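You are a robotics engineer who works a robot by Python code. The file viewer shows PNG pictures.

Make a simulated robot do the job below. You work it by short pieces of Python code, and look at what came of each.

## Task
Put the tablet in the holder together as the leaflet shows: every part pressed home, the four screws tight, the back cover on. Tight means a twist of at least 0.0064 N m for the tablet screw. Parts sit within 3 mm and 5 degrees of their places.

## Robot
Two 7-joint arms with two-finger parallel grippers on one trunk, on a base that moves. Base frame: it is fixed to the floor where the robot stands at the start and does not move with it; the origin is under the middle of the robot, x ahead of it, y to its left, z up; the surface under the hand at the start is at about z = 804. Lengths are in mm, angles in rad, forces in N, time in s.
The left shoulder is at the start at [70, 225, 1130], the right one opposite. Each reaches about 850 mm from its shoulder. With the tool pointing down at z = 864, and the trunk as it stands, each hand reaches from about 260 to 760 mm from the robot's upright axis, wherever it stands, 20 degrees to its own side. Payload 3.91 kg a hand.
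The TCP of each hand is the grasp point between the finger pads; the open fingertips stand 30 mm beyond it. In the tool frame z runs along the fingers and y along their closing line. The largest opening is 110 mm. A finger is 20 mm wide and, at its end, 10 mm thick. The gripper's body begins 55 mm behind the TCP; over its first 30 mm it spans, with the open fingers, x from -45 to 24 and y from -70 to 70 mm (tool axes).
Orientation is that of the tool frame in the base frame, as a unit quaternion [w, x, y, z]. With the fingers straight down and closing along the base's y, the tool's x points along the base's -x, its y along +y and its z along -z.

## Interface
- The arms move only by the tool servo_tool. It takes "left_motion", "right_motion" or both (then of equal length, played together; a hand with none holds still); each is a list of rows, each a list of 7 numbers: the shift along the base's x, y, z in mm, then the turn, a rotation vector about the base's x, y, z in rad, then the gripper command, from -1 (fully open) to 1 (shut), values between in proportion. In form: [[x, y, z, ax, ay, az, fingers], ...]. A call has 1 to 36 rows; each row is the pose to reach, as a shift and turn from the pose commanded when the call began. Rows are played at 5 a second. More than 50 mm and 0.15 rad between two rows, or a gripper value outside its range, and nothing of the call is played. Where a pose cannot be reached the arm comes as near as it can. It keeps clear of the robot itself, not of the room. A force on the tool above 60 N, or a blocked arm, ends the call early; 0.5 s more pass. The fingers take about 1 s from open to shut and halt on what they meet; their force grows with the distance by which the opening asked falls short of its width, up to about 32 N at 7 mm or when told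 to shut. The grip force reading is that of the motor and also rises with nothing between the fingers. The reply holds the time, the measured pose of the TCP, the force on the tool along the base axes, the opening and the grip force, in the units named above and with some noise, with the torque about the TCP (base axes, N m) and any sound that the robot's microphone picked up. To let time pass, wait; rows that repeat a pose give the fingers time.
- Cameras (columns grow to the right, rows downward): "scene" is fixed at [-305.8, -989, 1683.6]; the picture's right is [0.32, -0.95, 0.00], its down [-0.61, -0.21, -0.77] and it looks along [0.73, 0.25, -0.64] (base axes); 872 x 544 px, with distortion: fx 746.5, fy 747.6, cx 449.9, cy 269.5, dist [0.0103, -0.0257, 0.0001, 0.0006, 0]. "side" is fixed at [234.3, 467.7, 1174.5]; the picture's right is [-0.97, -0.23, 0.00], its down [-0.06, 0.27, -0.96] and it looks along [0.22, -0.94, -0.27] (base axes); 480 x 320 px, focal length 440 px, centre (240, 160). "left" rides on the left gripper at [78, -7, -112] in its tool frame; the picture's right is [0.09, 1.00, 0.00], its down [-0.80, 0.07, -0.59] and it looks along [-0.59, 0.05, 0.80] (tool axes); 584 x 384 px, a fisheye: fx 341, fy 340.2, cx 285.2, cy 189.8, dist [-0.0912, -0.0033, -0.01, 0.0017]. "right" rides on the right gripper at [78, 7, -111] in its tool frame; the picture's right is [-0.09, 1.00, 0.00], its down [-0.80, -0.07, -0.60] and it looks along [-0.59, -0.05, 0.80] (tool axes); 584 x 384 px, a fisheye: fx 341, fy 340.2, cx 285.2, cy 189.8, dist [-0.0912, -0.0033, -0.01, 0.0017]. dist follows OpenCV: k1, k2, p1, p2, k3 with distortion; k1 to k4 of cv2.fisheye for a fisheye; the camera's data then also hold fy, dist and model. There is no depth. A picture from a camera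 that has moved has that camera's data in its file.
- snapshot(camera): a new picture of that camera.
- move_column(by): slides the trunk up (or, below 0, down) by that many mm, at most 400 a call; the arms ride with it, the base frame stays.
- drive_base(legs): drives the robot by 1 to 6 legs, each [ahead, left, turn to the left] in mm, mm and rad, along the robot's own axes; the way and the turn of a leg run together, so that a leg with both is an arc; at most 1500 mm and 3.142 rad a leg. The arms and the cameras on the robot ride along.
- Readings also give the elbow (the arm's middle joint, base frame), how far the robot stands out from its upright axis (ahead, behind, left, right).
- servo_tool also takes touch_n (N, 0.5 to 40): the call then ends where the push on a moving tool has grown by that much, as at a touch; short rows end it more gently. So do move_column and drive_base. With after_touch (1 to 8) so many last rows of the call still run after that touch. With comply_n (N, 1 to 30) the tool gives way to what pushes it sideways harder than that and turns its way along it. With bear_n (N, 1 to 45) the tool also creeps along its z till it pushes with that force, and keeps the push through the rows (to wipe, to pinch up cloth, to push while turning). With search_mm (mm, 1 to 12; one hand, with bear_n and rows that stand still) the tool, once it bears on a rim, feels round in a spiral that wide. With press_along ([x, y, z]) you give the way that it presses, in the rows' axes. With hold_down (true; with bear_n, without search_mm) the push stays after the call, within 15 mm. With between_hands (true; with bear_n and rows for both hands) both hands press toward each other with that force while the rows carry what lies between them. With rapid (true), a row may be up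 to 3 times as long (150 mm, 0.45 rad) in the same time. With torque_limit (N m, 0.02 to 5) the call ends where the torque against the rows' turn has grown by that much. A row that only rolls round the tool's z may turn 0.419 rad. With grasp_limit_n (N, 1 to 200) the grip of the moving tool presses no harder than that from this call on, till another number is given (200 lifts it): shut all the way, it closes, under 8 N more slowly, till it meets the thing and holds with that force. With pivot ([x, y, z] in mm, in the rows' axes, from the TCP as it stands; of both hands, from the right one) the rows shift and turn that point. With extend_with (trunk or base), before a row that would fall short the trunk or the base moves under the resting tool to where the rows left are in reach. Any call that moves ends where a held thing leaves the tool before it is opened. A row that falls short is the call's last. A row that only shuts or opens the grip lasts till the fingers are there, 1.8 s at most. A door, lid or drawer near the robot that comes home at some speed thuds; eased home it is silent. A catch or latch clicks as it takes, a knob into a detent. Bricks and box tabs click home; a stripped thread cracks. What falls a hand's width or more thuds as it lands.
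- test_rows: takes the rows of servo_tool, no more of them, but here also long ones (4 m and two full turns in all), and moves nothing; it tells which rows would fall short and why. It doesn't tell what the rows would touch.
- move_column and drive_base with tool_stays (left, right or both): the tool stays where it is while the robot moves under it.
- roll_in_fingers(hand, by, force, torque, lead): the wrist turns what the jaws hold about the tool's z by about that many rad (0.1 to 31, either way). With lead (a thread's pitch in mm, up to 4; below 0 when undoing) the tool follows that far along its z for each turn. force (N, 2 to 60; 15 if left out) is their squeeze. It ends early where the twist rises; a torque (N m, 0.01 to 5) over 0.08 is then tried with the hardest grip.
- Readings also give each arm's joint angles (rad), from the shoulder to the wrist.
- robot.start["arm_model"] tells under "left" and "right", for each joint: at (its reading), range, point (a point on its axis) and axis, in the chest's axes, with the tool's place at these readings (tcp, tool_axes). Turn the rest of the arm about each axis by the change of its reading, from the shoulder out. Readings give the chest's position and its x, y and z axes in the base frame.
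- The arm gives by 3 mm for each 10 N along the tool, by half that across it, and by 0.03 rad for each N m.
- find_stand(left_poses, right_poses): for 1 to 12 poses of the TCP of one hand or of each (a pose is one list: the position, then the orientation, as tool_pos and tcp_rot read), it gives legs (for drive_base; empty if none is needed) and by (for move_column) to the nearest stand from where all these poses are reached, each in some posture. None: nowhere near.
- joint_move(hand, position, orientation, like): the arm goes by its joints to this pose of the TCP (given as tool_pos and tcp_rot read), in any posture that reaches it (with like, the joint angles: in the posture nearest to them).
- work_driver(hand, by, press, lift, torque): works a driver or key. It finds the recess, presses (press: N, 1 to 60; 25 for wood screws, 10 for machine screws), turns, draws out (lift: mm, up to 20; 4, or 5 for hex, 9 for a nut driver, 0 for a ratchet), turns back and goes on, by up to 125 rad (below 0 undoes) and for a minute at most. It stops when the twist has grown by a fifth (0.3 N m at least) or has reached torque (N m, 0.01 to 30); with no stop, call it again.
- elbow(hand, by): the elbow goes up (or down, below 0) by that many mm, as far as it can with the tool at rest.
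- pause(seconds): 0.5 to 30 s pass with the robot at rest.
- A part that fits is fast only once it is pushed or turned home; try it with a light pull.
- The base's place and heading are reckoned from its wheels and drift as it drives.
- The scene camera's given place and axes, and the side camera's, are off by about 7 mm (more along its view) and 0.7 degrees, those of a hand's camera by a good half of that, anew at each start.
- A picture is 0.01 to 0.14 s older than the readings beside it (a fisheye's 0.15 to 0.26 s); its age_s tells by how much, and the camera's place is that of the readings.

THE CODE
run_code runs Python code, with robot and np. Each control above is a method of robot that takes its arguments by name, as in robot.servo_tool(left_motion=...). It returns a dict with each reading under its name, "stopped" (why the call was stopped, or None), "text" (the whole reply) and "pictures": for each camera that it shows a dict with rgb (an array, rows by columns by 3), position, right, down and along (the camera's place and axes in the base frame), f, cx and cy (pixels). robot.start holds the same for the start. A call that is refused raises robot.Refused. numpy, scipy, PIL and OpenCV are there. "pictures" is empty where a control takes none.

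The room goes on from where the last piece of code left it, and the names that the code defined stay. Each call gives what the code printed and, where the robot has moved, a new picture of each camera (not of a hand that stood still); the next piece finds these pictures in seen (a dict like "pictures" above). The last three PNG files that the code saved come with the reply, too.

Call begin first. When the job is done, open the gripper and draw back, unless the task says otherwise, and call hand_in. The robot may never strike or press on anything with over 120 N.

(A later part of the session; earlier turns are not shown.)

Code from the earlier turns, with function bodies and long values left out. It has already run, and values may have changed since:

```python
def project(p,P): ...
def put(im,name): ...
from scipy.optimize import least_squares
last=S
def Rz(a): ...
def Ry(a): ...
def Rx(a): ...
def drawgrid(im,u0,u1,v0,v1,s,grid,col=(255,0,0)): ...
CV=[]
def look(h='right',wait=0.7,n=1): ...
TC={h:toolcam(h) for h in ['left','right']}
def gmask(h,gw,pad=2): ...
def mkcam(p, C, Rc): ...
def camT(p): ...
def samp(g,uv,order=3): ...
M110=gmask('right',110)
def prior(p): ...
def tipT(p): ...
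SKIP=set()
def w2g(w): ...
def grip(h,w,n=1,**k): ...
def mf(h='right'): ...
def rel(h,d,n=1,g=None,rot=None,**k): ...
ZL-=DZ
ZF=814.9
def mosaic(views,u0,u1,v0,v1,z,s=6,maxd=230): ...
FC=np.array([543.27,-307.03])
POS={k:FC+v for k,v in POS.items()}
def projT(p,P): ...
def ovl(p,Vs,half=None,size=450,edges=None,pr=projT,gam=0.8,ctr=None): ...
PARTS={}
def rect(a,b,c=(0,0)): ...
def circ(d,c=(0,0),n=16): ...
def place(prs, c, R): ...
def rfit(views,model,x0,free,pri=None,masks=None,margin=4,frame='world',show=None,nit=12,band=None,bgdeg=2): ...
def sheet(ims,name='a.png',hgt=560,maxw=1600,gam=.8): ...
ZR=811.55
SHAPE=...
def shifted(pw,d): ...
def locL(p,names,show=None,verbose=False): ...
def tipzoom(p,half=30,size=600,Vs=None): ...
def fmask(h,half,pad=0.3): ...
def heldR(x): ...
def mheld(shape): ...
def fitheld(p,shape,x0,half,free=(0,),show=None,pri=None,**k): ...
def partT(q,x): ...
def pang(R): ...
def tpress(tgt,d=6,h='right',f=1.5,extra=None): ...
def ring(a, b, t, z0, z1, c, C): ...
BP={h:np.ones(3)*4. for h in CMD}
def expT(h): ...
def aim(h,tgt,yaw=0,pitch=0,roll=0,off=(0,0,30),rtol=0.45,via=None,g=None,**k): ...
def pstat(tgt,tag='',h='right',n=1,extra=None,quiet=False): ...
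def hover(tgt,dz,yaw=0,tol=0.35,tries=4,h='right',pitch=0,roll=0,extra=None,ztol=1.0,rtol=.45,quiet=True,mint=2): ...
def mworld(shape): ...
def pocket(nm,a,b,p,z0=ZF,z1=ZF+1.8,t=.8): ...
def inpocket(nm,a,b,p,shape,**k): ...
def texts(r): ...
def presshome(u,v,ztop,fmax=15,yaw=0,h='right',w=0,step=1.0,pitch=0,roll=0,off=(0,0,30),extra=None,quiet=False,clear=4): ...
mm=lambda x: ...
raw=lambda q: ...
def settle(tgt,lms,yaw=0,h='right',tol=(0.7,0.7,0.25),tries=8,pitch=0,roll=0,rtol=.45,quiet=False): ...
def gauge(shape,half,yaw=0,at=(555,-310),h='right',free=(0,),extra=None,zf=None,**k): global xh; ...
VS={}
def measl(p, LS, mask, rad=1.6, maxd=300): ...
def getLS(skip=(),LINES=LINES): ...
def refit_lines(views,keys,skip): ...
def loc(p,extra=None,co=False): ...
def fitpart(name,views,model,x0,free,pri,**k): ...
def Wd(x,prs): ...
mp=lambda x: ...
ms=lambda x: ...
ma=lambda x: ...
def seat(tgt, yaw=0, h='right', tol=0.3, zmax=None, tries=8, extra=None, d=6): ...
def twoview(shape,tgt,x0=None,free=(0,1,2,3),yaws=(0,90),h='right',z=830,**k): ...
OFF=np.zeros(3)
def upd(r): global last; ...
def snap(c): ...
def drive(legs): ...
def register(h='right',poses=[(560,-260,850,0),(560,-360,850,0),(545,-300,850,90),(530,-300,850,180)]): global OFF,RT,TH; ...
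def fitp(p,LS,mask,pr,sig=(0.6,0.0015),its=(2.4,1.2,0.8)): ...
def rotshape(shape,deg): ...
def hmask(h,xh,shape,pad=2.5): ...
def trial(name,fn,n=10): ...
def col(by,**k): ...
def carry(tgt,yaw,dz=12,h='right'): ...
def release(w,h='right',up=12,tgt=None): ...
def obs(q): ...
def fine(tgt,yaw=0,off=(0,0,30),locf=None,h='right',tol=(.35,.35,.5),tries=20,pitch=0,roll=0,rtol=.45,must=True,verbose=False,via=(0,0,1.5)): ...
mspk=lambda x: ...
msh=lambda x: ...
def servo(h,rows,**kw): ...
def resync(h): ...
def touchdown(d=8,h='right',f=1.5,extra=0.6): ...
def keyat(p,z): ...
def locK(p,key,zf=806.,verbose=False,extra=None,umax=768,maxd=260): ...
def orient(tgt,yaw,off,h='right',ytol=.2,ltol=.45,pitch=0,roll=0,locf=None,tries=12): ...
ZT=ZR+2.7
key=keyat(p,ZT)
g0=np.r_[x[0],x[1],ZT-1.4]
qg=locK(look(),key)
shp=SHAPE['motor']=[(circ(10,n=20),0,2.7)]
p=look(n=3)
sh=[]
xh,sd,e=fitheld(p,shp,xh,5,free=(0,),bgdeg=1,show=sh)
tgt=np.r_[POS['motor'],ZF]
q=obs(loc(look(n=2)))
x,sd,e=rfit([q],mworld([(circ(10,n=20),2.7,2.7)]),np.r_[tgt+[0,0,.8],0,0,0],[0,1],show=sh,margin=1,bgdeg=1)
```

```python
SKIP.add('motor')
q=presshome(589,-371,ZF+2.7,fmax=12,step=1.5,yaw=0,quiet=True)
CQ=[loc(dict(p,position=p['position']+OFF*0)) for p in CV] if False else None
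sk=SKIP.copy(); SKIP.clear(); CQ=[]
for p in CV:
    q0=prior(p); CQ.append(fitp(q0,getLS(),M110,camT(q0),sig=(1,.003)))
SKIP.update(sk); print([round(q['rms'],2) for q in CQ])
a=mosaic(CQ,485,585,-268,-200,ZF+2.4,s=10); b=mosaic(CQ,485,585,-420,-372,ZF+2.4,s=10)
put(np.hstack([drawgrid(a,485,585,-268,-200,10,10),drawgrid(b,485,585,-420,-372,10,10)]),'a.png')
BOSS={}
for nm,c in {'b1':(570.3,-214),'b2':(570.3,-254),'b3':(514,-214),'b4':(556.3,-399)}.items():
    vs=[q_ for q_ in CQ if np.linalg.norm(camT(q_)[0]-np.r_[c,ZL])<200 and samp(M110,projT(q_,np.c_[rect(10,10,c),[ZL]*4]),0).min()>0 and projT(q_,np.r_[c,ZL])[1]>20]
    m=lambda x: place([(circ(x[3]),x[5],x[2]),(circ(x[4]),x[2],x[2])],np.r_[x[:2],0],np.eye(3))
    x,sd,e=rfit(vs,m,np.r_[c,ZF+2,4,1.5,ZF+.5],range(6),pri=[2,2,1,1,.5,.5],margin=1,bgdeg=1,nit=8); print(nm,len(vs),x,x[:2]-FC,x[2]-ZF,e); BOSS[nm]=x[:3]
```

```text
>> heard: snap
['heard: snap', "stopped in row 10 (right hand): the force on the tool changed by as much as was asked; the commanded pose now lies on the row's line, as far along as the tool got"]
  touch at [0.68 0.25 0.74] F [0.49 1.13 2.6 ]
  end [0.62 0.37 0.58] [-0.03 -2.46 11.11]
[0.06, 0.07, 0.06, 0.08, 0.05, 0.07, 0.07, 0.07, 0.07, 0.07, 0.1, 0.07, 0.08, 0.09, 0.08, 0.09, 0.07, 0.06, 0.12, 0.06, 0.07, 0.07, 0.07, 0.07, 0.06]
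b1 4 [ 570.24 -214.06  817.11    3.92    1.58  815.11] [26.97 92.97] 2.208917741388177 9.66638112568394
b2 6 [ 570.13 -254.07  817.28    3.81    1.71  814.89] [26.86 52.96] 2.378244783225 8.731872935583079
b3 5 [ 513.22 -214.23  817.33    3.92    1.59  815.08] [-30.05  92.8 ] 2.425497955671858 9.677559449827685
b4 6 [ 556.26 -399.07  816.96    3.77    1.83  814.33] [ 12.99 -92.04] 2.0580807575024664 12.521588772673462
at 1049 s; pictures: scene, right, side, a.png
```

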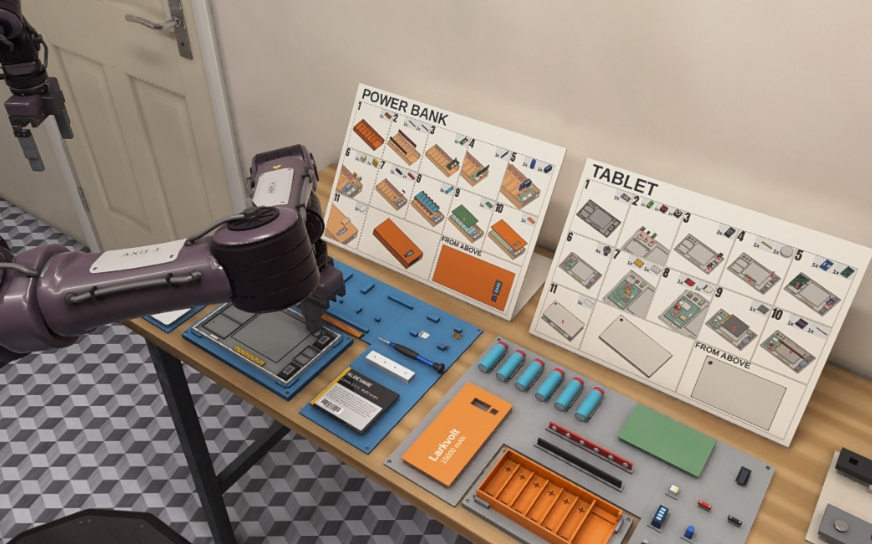

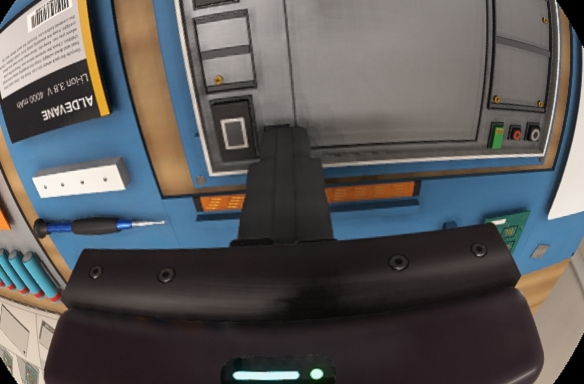

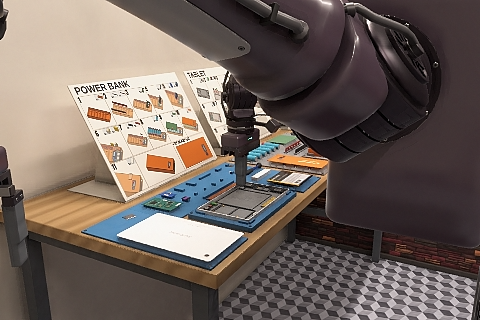

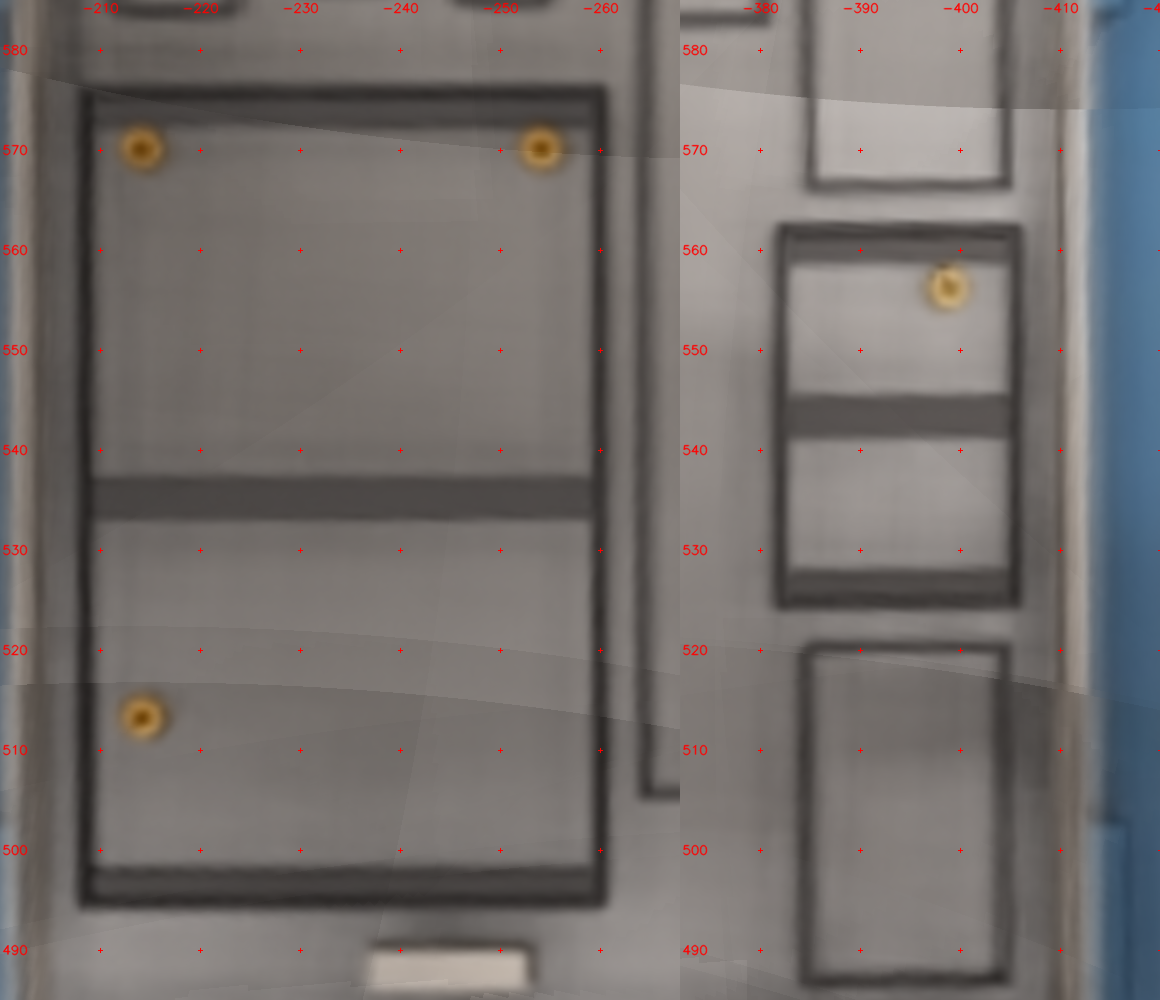

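```python
POS['main']=FC+(-8,73); POS['usb']=FC+(0,-87)
BOSS={k:np.r_[FC+v,ZF+2.35] for k,v in {'b1':(27,93),'b2':(27,53),'b3':(-30,93),'b4':(13,-92)}.items()}
def usbshape(x): return [(rect(36,22),0,x[0]),(rect(x[1],x[2],x[3:5]),x[0],x[0]+x[5]),(rect(x[6],x[7],x[8:10]),x[0],x[0]+x[10])]
mu=lambda x: Wd(x,usbshape(x[4:]))
sh=[]
x=fitpart('usb',[VS[90,-260],VS[270,-200],VS[270,-280]],mu,[729.3,-262,ZR,0,1,12,4,0,6.5,1,8.5,7,0,-6.5,2.5],[0,1,3]+list(range(4,15)),[2,2,2,.3]+[1]*10,margin=3)
SHAPE['usb']=usbshape(x[4:])
def mainshape(x): return [(rect(80,50),0,1.0)]+[(rect(x[i],x[i+1],x[i+2:i+4]),1.0,1.0+x[i+4]) for i in range(0,20,5)]
mmain=lambda x: Wd(x,mainshape(x[4:]))
x0=[703,-208.3,ZR,1.6, 11,16,21,5,.8, 7.5,9,-12,-11.5,.8, 12,4,8,-18.5,1, 4,16,-35,-11,1]
x=fitpart('main',[VS[90,-260],VS[270,-200]],mmain,x0,[0,1,2,3]+list(range(4,24)),[2,2,1,2]+[1,1,1.5,1.5,.5]*4,margin=3,band=3)
SHAPE['main']=mainshape(x[4:])
sheet(sh,hgt=600)
```

```text
usb [ 730.7  -261.16  811.55    0.28    0.04   12.25    3.92   -0.3     6.18    0.9     8.71    6.89   -0.48   -7.08    2.52] sd 0.09 11.1 33
main [ 703.07 -207.62  810.62    1.54   11.89   15.2    21.04    4.97    1.23    7.86    9.13  -11.53  -11.92    1.04   12.1     3.78    8.32  -19.03    1.03
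    3.93   15.92  -35.07  -10.04    2.83] sd 0.26 10.6 176
at 1049 s; pictures: a.png
```

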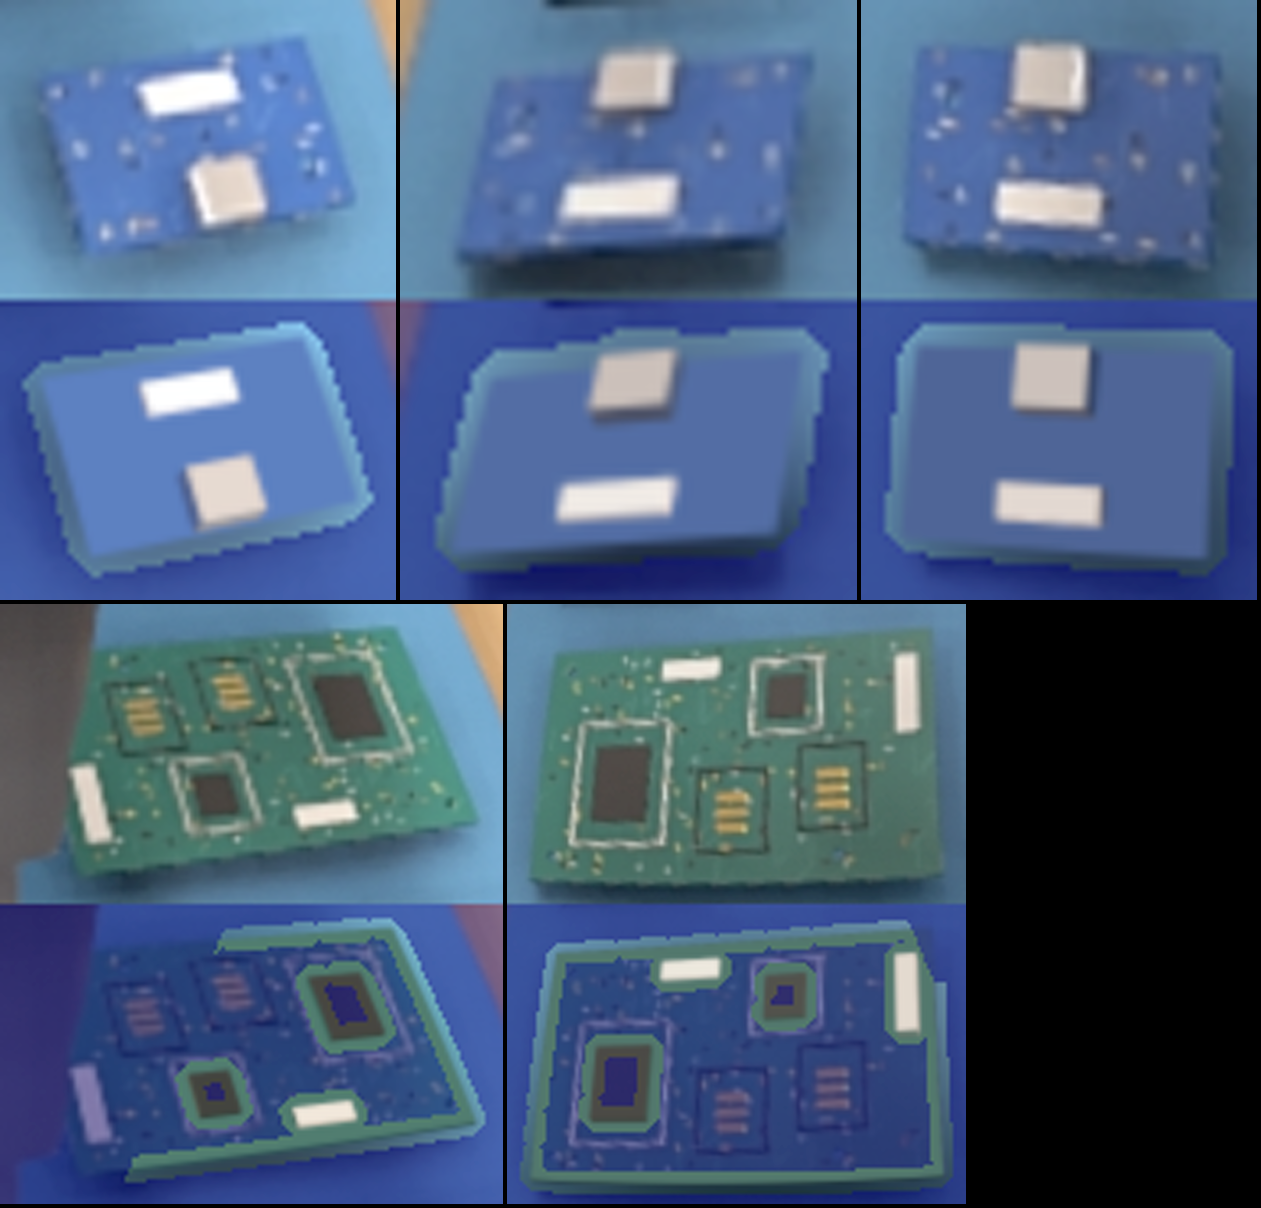

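```python
xu=PARTS['usb'][:4].copy(); x=PARTS['usb']; SHAPE['usb']=[(rect(36,22),0,1.0),(rect(12.1,3.9,(-.2,6.1)),1.0,1.95),(rect(8.7,6.9,(-.3,-7.05)),1.0,3.5)]
xu[2]=810.6; musb=lambda x: Wd(x,SHAPE['usb'])
aim('right',(660,-300,850),45,g=w2g(50)); aim('right',(730.5,-261,830),90); q=obs(loc(look())); sh=[]
xu,sd,e=rfit([q],musb,xu,[0,1,3],show=sh,margin=3); print(xu,e,q['n'])
grip('right',18); aim('right',(xu[0],xu[1],817),90); p=touchdown(9); ZT=811.6; key=keyat(p,ZT)
rel('right',(0,0,4)); grip('right',46); q=obs(locK(look(n=2),key)); print(tipT(q),q['n'],q['rms'])
xu,sd,e=rfit([q],musb,xu,[0,1,3],show=sh,margin=3,masks=[fmask('right',23.5)]); print(xu,e)
g0=np.r_[xu[0],xu[1],ZT-1.2]; BP['right']+=.3
q=fine(g0,90+xu[3],locf=lambda p:locK(p,key),tol=(.7,.8,.3),verbose=True)
r=grip('right',0,grasp_limit_n=12); qg=locK(look(),key); print(tipT(qg)-g0,last['right_grip_width'],last['right_grip_force'],mf())
rel('right',(0,0,25),n=4); p=look(n=2)
shp=rotshape(SHAPE['usb'],-90)
xh,sd,e=fitheld(p,shp,[0,0,30+tipT(qg)[2]-810.6,0,0,0],18,free=(0,1,3),bgdeg=1,show=sh,margin=2); print(xh,sd,e)
sheet(sh+[tipzoom(p,half=60)],hgt=400)
```

```text
[ 730.54 -262.7   810.6     0.55] 10.889966747597068 105
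touch: read z 811.91 [-0.28  0.08  1.68]
[ 731.18 -263.08  815.85] 32 0.14445913249165188
[ 730.51 -262.73  810.6     0.51] 11.96446333372303
[[-0.29  0.54  0.74  0.4  -0.01  0.5   0.45]
 [-1.25  0.46  0.42  0.05 -0.33  0.64  0.55]
 [-0.91 -0.49  0.27  0.69 -0.46  0.65 -0.  ]]
fine 4 [ 0.45  0.55 -0.  ] [90.2  -0.17 -0.22] n 32 0.1 F [ 0.14 -0.07  0.07]
[0.55 0.37 0.38] 35.1 9.6 [ 0.33  0.05 -0.12]
[-0.12 -0.36 30.18  0.53  0.    0.  ] [0.02 0.02 0.12] 17.408591445533244
at 1080 s; pictures: scene, right, side, a.png
```

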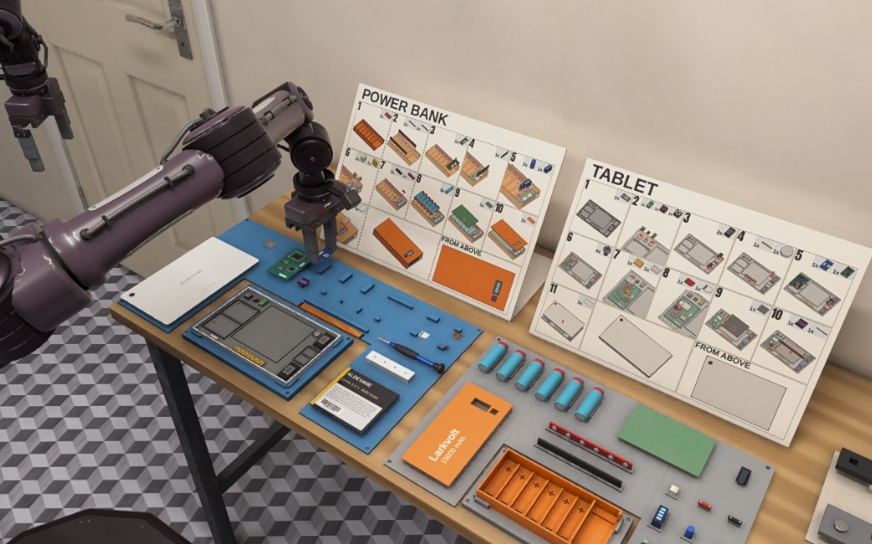

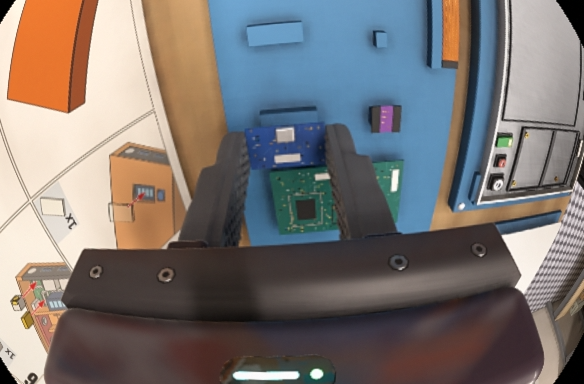

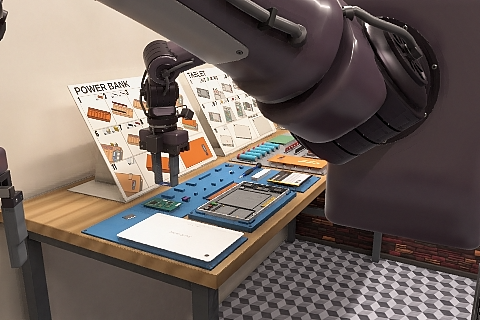

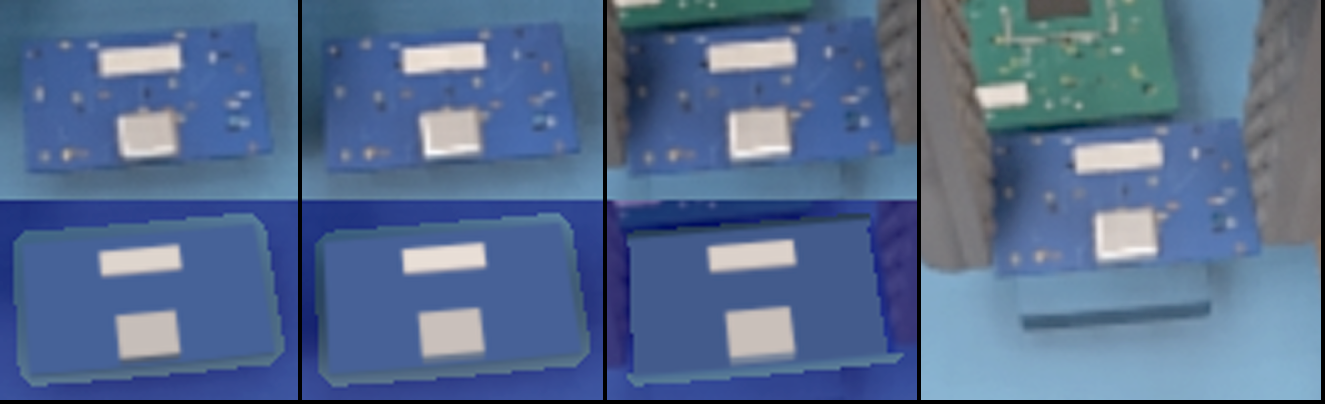

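```python
SHAPE['usb']=[(rect(36,22),0,1.0),(rect(12.1,3.9,(0,6.05)),1.0,1.95),(rect(8.7,6.9,(0,-7.05)),1.0,3.5)]; shp=rotshape(SHAPE['usb'],-90)
EX=hmask('right',xh,shp); aim('right',(640,-290,845),90)
p,sh=gauge(shp,18,90,at=(550,-315),extra=EX,free=(0,1,3),margin=2)
print(fitheld(p,shp,xh,18,free=(0,1,2,3,4),bgdeg=1,margin=2))
tgt=np.r_[POS['usb'],ZF+2.4]; rel('right',(0,0,6)); carry(tgt,90-xh[3],10); orient(tgt+[0,0,8],90-xh[3],xh[:3],ytol=.3)
q=fine(tgt+[0,0,3.3-(xh[2]-30)],90-xh[3],off=xh[:3],rtol=1,tol=(.3,.3,.6)); print(pang(partT(q,xh)[1]))
release(41,tgt=tgt); grip('right',60); q=obs(loc(look(n=2)))
x,sd,e=rfit([q],mworld(SHAPE['usb']),np.r_[tgt,0,0,0],[0,1,3],show=sh,margin=1,bgdeg=1); print(x-np.r_[tgt,0,0,0],sd,e)
sheet(sh+[ovl(q,[np.zeros((0,3))],55,560,ctr=projT(q,tgt))],hgt=500)
```

```text
T err [ 1.61  1.52 -0.15] ang [90.28 -0.08 -0.13] F [-0.32  0.22  1.03] w 35.1 n 84 0.05
held [-0.1   0.05 30.03 -0.98  0.    0.  ] [0.02 0.02 0.12] 15.246656685107231
(array([-1.57, -0.02, 32.55, -0.73, -3.07,  0.  ]), array([0.17, 0.02, 0.3 , 0.11, 0.3 ]), 14.964439669364936)
orient 1 [-0.08 -0.13  0.23]
fine 12 [ 0.23  0.11 -0.49] [91.23  0.09 -0.06] n 31 0.07 F [ 0.27 -0.02  0.44]
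[90.25 -0.09  0.06]
rel err [ 0.39 -0.44  3.16] ang [90.26 -0.05  0.07] F [0.24 0.42 0.15] w 41.4 n 25 0.06
[ 0.23 -0.38  0.   -0.51  0.    0.  ] [0.02 0.01 0.1 ] 11.46104376506034
at 1117 s; pictures: scene, right, side, a.png
```

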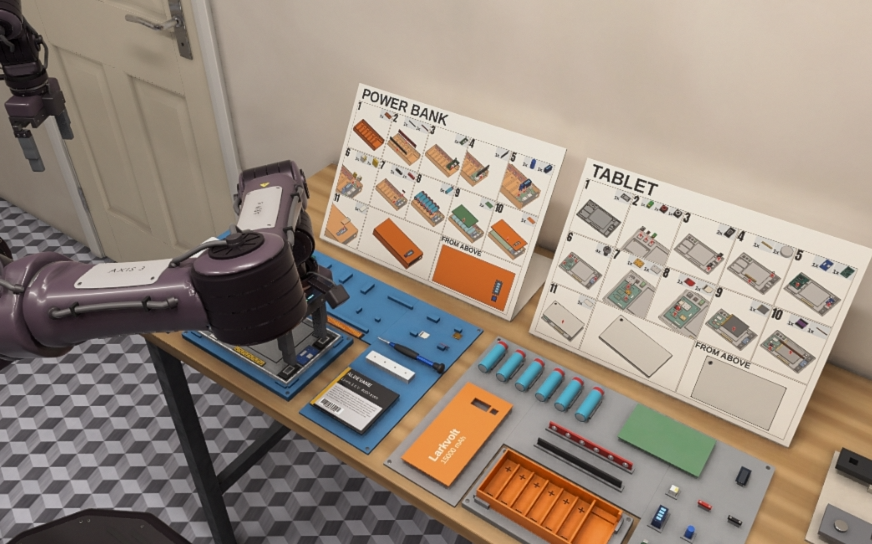

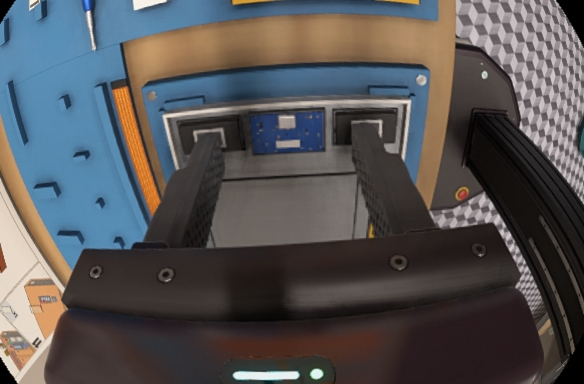

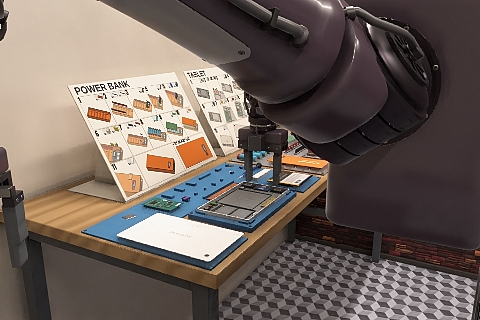

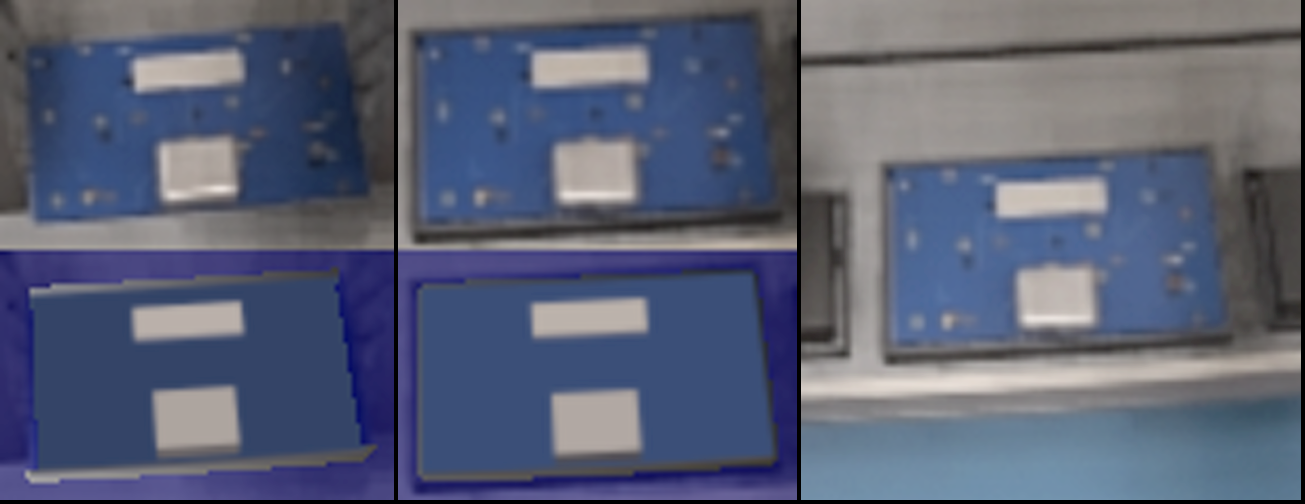

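```python
SKIP.add('usb'); EX=None
q=presshome(543.3,-393,ZF+5.0,fmax=12,step=1.5,yaw=90,quiet=True,clear=3.5)
mmn=lambda x: Wd(x,SHAPE['main'])
aim('right',(620,-300,850),90,g=w2g(96)); aim('right',(703,-207.6,835),91.5); q=obs(loc(look())); sh=[]
xm=PARTS['main'][:4].copy(); xm,sd,e=rfit([q],mmn,xm,[0,1,3],show=sh,margin=3,band=3,nit=6); print(xm,e,q['n'])
sheet(sh,hgt=700)
```

```text
>> heard: snap
['heard: snap', "stopped in row 7 (right hand): the force on the tool changed by as much as was asked; the commanded pose now lies on the row's line, as far along as the tool got"]
  touch at [-0.63 -0.34  0.77] F [-0.75  0.65  1.28]
  end [-0.61 -0.36  0.63] [-4.02 -1.05 11.27]
[ 703.4  -208.94  810.62    2.05] 14.552959380003434 78
at 1134 s; pictures: scene, right, side, a.png
```

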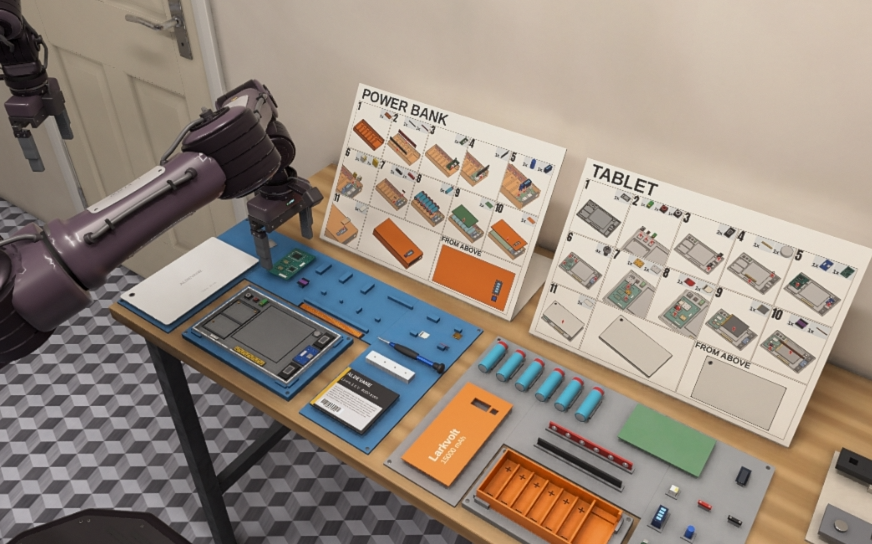

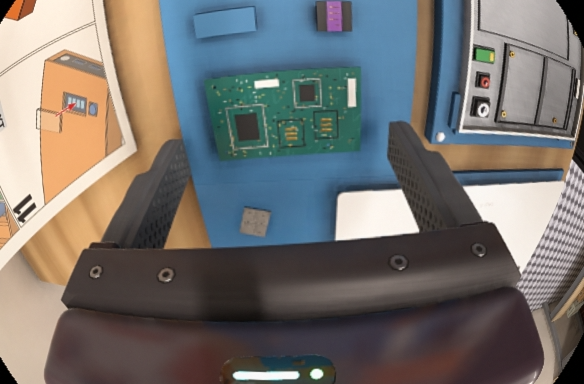

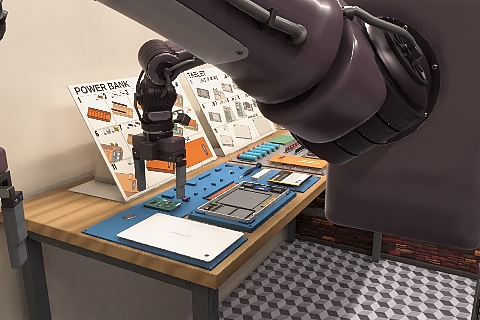

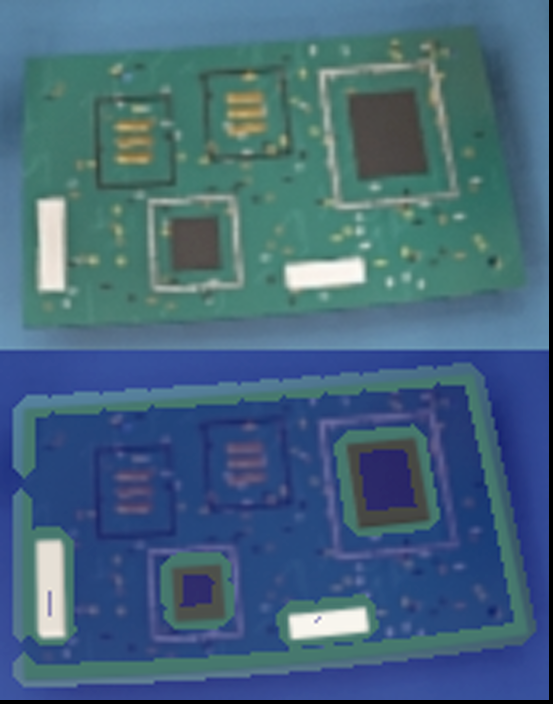

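```python
def mainshape2(x): return [(rect(80,50),0,1.0),(rect(11.9,15.2,x[0:2]),1,2.1),(rect(7.9,9.1,x[2:4]),1,2.1),(rect(12,3.85,x[4:6]),1,2.0),(rect(3.9,16,x[6:8]),1,2.0)]
x,sd,e=rfit([q],lambda x:Wd(x,mainshape2(x[4:])),np.r_[xm,21,5,-11.5,-12,8.3,-19,-35,-11],[0,1,3]+list(range(4,12)),margin=3,band=3,nit=5); print(x,e)
SHAPE['main']=mainshape2(x[4:]); xm=x[:4].copy()
aim('right',(xm[0],xm[1],816),90+xm[3],g=w2g(90)); q=obs(loc(look(n=2)))
x,sd,e=rfit([q],mmn,xm,[0,1,2,3],margin=3,band=3,nit=6,masks=[fmask('right',45.5)]); print(x,sd,e,tipT(q),q['n'])
C,Rc=camT(q); key=mkcam(q,C+np.r_[0,0,(810.62-x[2])*.5],Rc)
xm,sd,e=rfit([key],mmn,xm,[0,1,3],margin=3,band=3,nit=6,masks=[fmask('right',45.5)]); print(xm)
g0=np.r_[xm[0],xm[1],811.62-1.35]
q=fine(g0,90+xm[3],locf=lambda p:locK(p,key,zf=810),tol=(.7,.7,.3),verbose=True)
r=grip('right',0,grasp_limit_n=15); qg=locK(look(),key,zf=810); print(tipT(qg)-g0,last['right_grip_width'],last['right_grip_force'],mf())
rel('right',(0,0,25),n=5); p=look(n=2)
shp=rotshape(SHAPE['main'],-90); sh=[]
xh,sd,e=fitheld(p,shp,[0,0,30+tipT(qg)[2]-810.62,0,0,0],40,free=(0,1,3),bgdeg=1,show=sh,margin=2,band=3,nit=6); print(xh,sd,e)
sheet(sh,hgt=600)
```

```text
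[ 703.22 -209.08  810.62    1.85   21.33    5.01  -11.84  -12.04    8.04  -18.87  -34.89  -10.85] 9.954246134065452
[ 703.17 -208.88  810.11    2.  ] [0.01 0.02 0.05 0.03] 11.744650405989724 [ 704.   -209.69  815.14] 75
[ 703.19 -209.    810.62    1.98]
[[-0.83 -0.49 -0.55 -0.12 -0.76 -0.6  -0.32  0.55]
 [-0.32 -1.12 -1.1  -1.69 -1.68 -0.12 -0.9  -0.15]
 [-0.04  1.25  1.47  0.71  1.05  0.67 -0.64 -0.24]]
fine 7 [ 0.55 -0.15 -0.24] [92.08 -0.27  0.08] n 134 0.14 F [-0.03 -0.14 -0.07]
[ 0.13 -0.21 -1.1 ] 79.5 15.9 [-0.05 -0.14  0.19]
[-0.31 -0.11 28.55 -0.59  0.    0.  ] [0.01 0.01 0.03] 13.181166679416577
at 1152 s; pictures: scene, right, side, a.png
```

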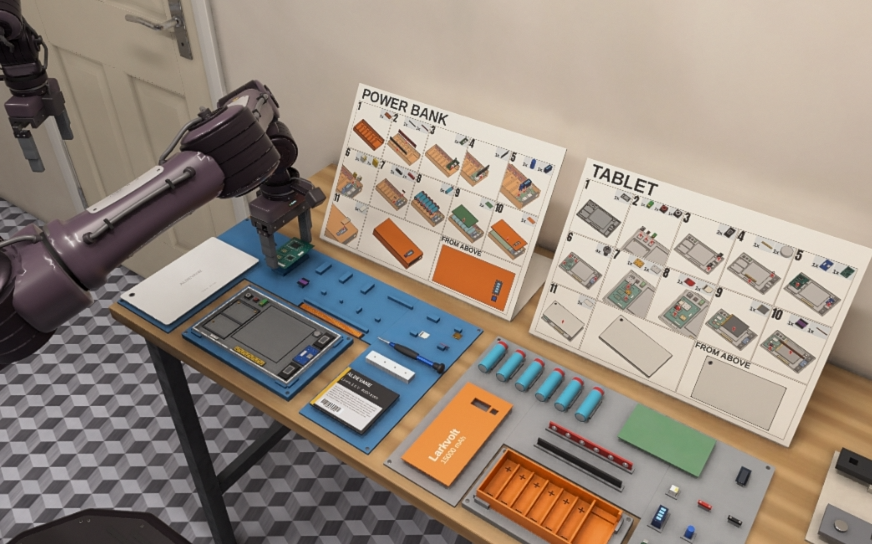

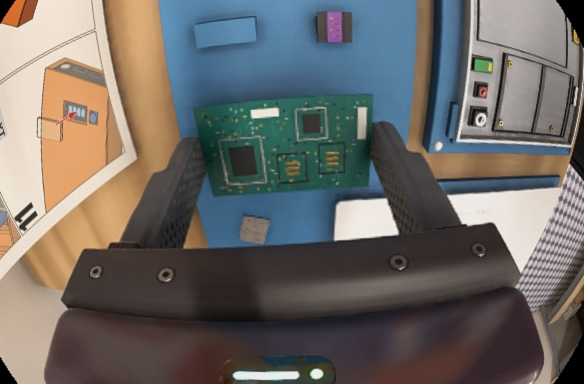

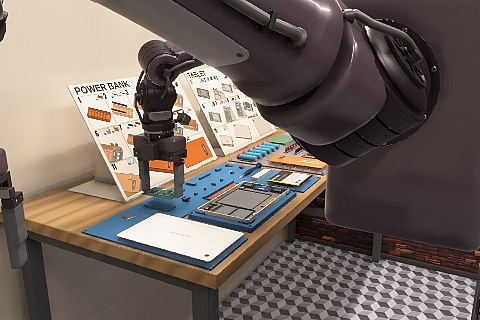

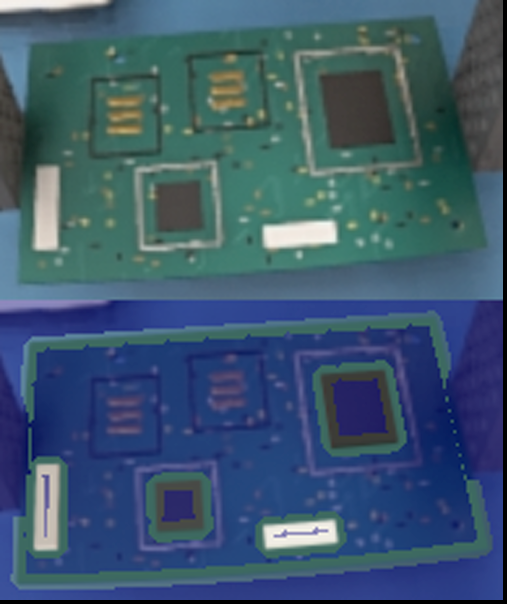

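```python
EX=hmask('right',xh,shp); aim('right',(620,-280,850),90); aim('right',(550,-315,832),90); q=obs(loc(look(n=3),EX))
x6,sd,e=fitheld(q,shp,xh,40,free=range(6),bgdeg=1,margin=2,band=3,nit=6); print(x6,sd,e)
x3,sd,e=fitheld(q,shp,xh,40,free=(0,1,3),bgdeg=1,margin=2,band=3,nit=6); print(x3,sd,e)
xh=x3
tgt=np.r_[POS['main'],ZF+2.4]; carry(tgt,90-xh[3],12); q=orient(tgt+[0,0,10],90-xh[3],xh[:3],ytol=.2); print(q['n'],last['right_joint angles'])
Vs=[np.c_[rect(81.7,51.7,POS['main']),[ZF+3.4]*4]]
put(ovl(q,Vs,120,1200,ctr=project(TC['right'],[0,0,30]))[200:1000],'a.png')
```

```text
[-0.57  0.21 29.31  0.09 -0.23  0.81] [0.03 0.01 0.05 0.04 0.07 0.1 ] 13.790406460251766
[-0.18  0.14 28.55 -0.23  0.    0.  ] [0.01 0.01 0.02] 14.119614064692803
orient 1 [-0.28  0.22 -0.2 ]
60 [1.967, 0.691, -2.063, 2.08, -1.229, 0.152, 1.344]
at 1162 s; pictures: scene, right, side, a.png
```

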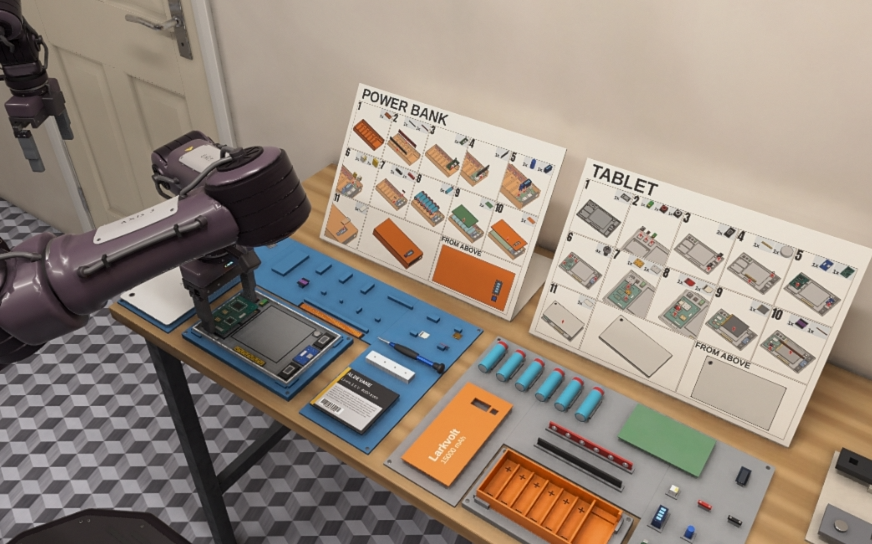

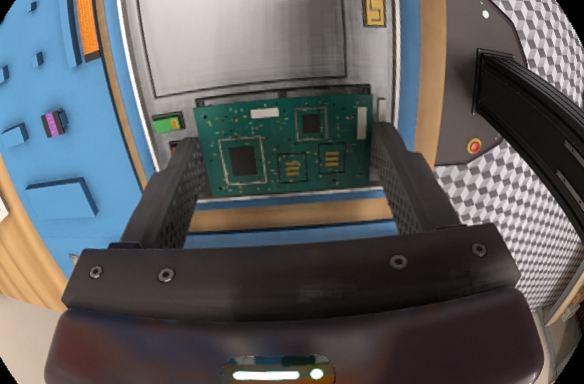

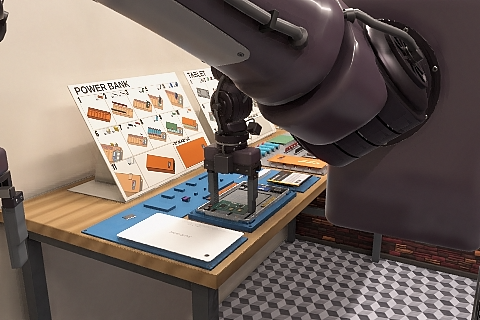

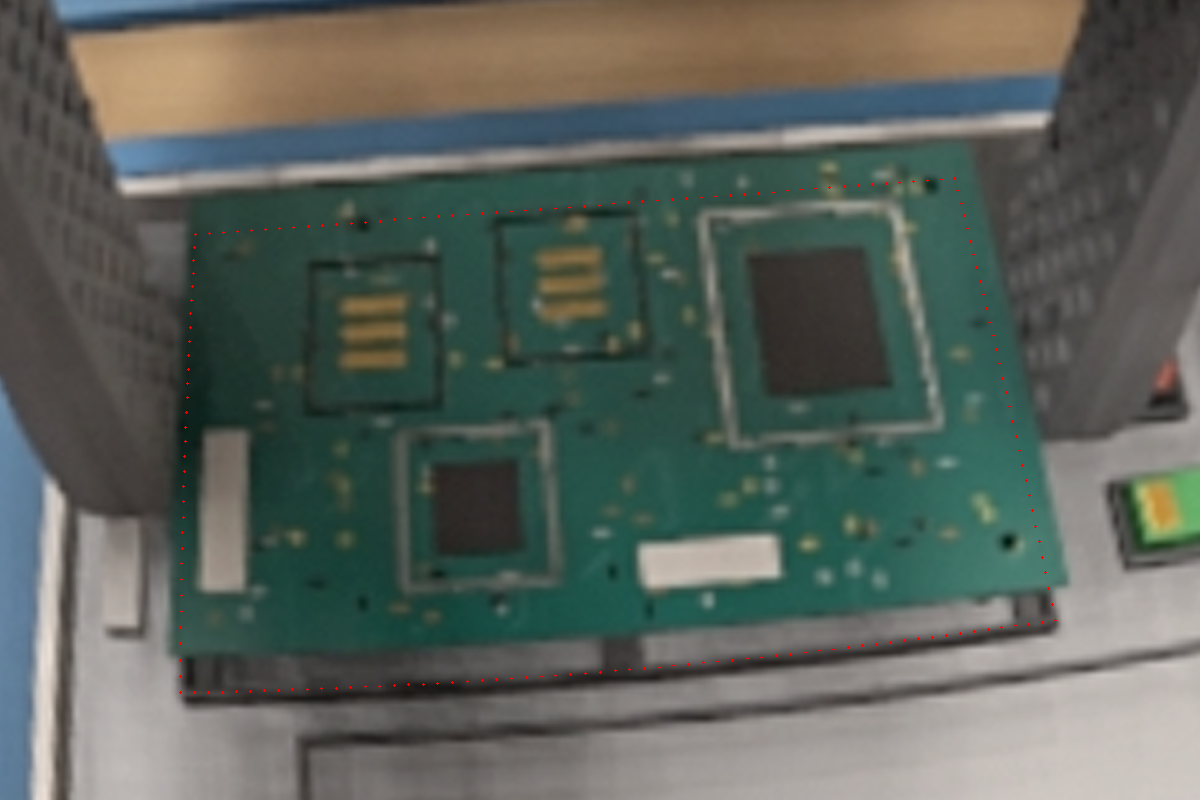

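```python
xh=np.array([-0.42,0.1,29.0,-0.1,0,0])
q=fine(tgt+[0,0,6],90-xh[3],off=xh[:3],rtol=1,tol=(.6,.6,1))
rel('right',(0,0,-6),n=15,touch_n=1.5); q=pstat(tgt,extra=EX); print(tipT(q)-[0,0,ZF]); zc=q['err'][2]
rel('right',(0,0,1.5))
q=fine(tgt+[0,0,zc+.6],90-xh[3],off=xh[:3],rtol=1,tol=(.3,.3,.6)); print(pang(partT(q,xh)[1]))
release(83.5,tgt=tgt); grip('right',105); EX=None; SKIP.add('main'); q=obs(loc(look(n=2))); sh=[]
x,sd,e=rfit([q],mworld(SHAPE['main']),np.r_[tgt,0,0,0],range(6),show=sh,margin=1,bgdeg=1,band=3,nit=6); print(x-np.r_[tgt,0,0,0],sd,e)
put(ovl(q,[np.zeros((0,3))],110,1200,ctr=projT(q,tgt))[250:950],'a.png')
```

```text
fine 1 [-0.21  0.27 -0.16] [90.04 -0.25 -0.34] n 59 0.04 F [ 0.12 -0.28 -0.01]
 err [ 0.31 -0.32  2.53] ang [89.93  0.22  0.34] F [0.08 0.28 0.18] w 79.5 n 65 0.04
[ 535.67 -234.77    3.93]
fine 2 [-0.17 -0.01 -0.27] [90.03 -0.25 -0.3 ] n 60 0.04 F [-0.28  0.08  0.05]
[89.93  0.25  0.3 ]
rel err [1.82 0.27 3.06] ang [89.92  0.06 -0.05] F [ 0.85  0.08 -0.21] w 88.5 n 58 0.07
[-0.43  0.64 -2.68  1.27  3.43 -0.76] [0.02 0.03 0.07 0.05 0.12 0.13] 10.418910842204188
at 1175 s; pictures: scene, right, side, a.png
```

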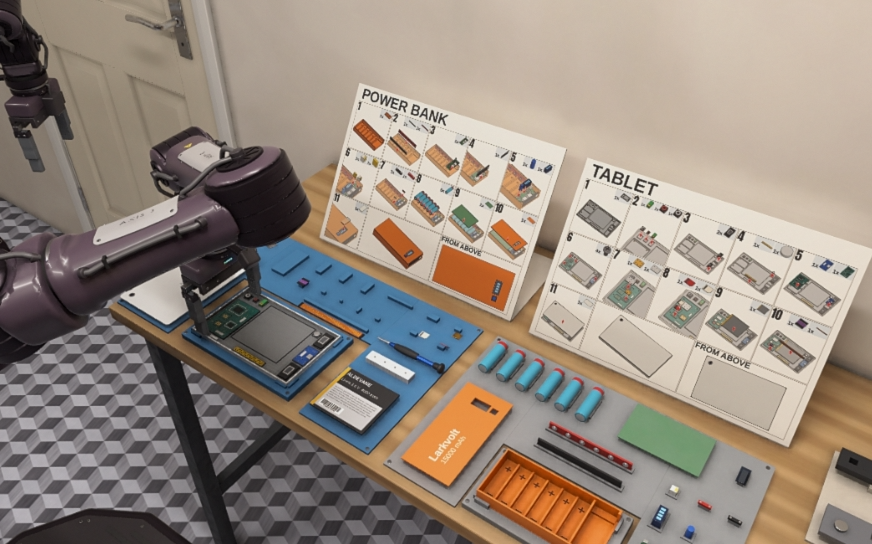

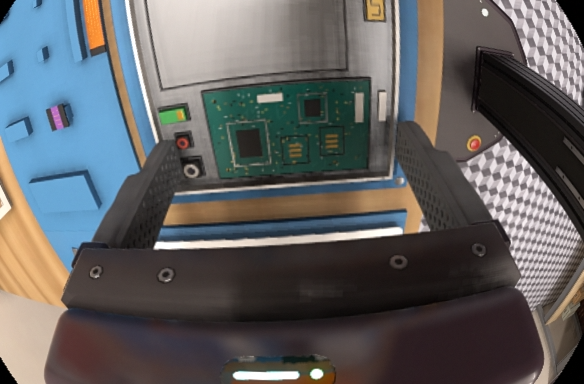

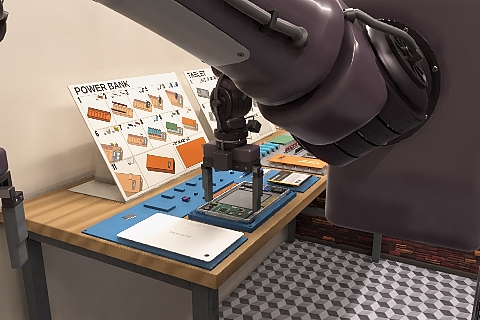

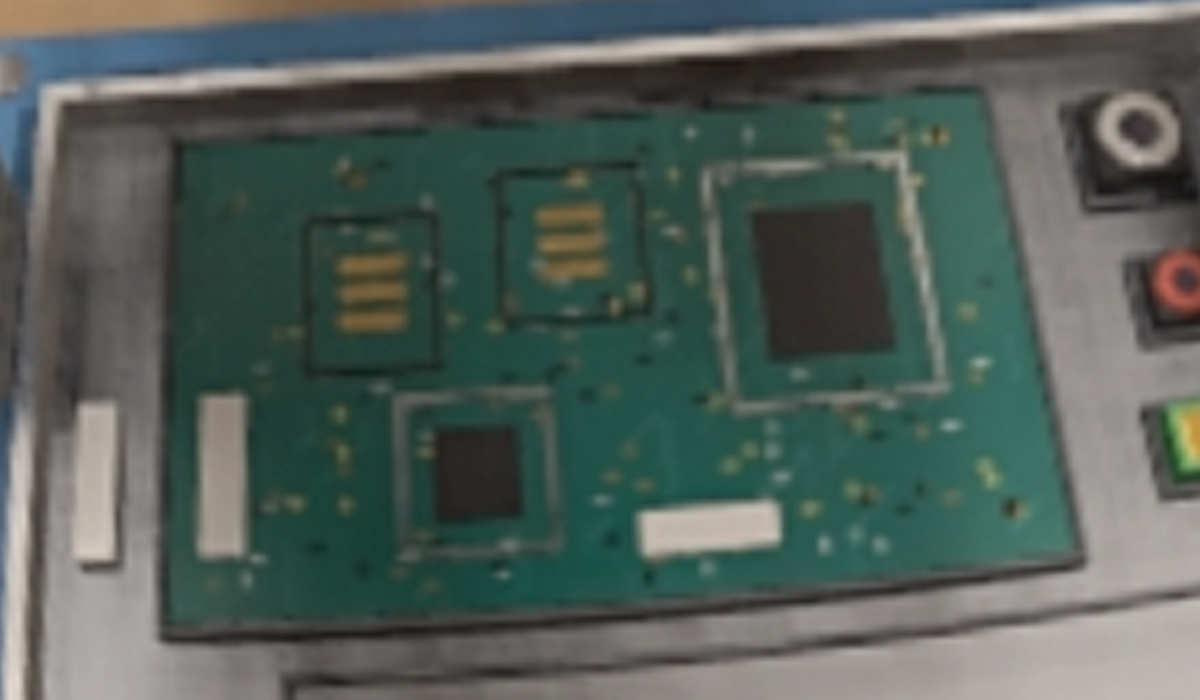

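```python
def multifit(views,feats,x0,free=range(6)):
    # small separate features on a plain ground: fit each alone, then a rigid pose to their pixels
    x0=np.array(x0,float); ob=[]
    for v in views:
        for f in feats:
            pw=mworld([f])(x0); c=pw[0][1].mean(0); uv=projT(v,pw[0][1])
            if uv[:,1].min()<8 or samp(gmask(v['hand'],v['gw'],1),uv,0).min()==0: continue
            d,sd,e=rfit([v],lambda x:shifted(pw,np.r_[x,0]),[0,0],[0,1],pri=2,margin=2,bgdeg=1,nit=8)
            ob.append((v,np.r_[f[0].mean(0),f[2]],projT(v,c+np.r_[d,0])))
    free=list(free)
    def f(y):
        x=x0.copy(); x[free]+=y; R=Rz(np.radians(x[3]))@Ry(np.radians(x[4]))@Rx(np.radians(x[5]))
        return np.r_[np.concatenate([projT(v,R@c+x[:3])-uv for v,c,uv in ob]),y*.02]
    o=least_squares(f,np.zeros(len(free))); x=x0.copy(); x[free]+=o.x; return x,round(float(np.sqrt(np.mean(o.fun**2))),2),len(ob)
vs=[q]; aim('right',(545,-234,835),0); vs.append(obs(loc(look(n=2))))
x,e,n=multifit(vs,SHAPE['main'][1:],np.r_[tgt,0,0,0]); print(x-np.r_[tgt,0,0,0],e,n)
if np.abs(x[:2]-tgt[:2]).max()<.8 and np.abs(x[3:]).max()<1.2:
    q=presshome(535.3,-234,ZF+4.4,fmax=14,step=1.5,yaw=0,quiet=True,clear=3.5)
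```

```text
[-0.2  -0.06 -1.09  0.01  0.11 -1.42] 0.23 8
at 1179 s; pictures: scene, right, side
```

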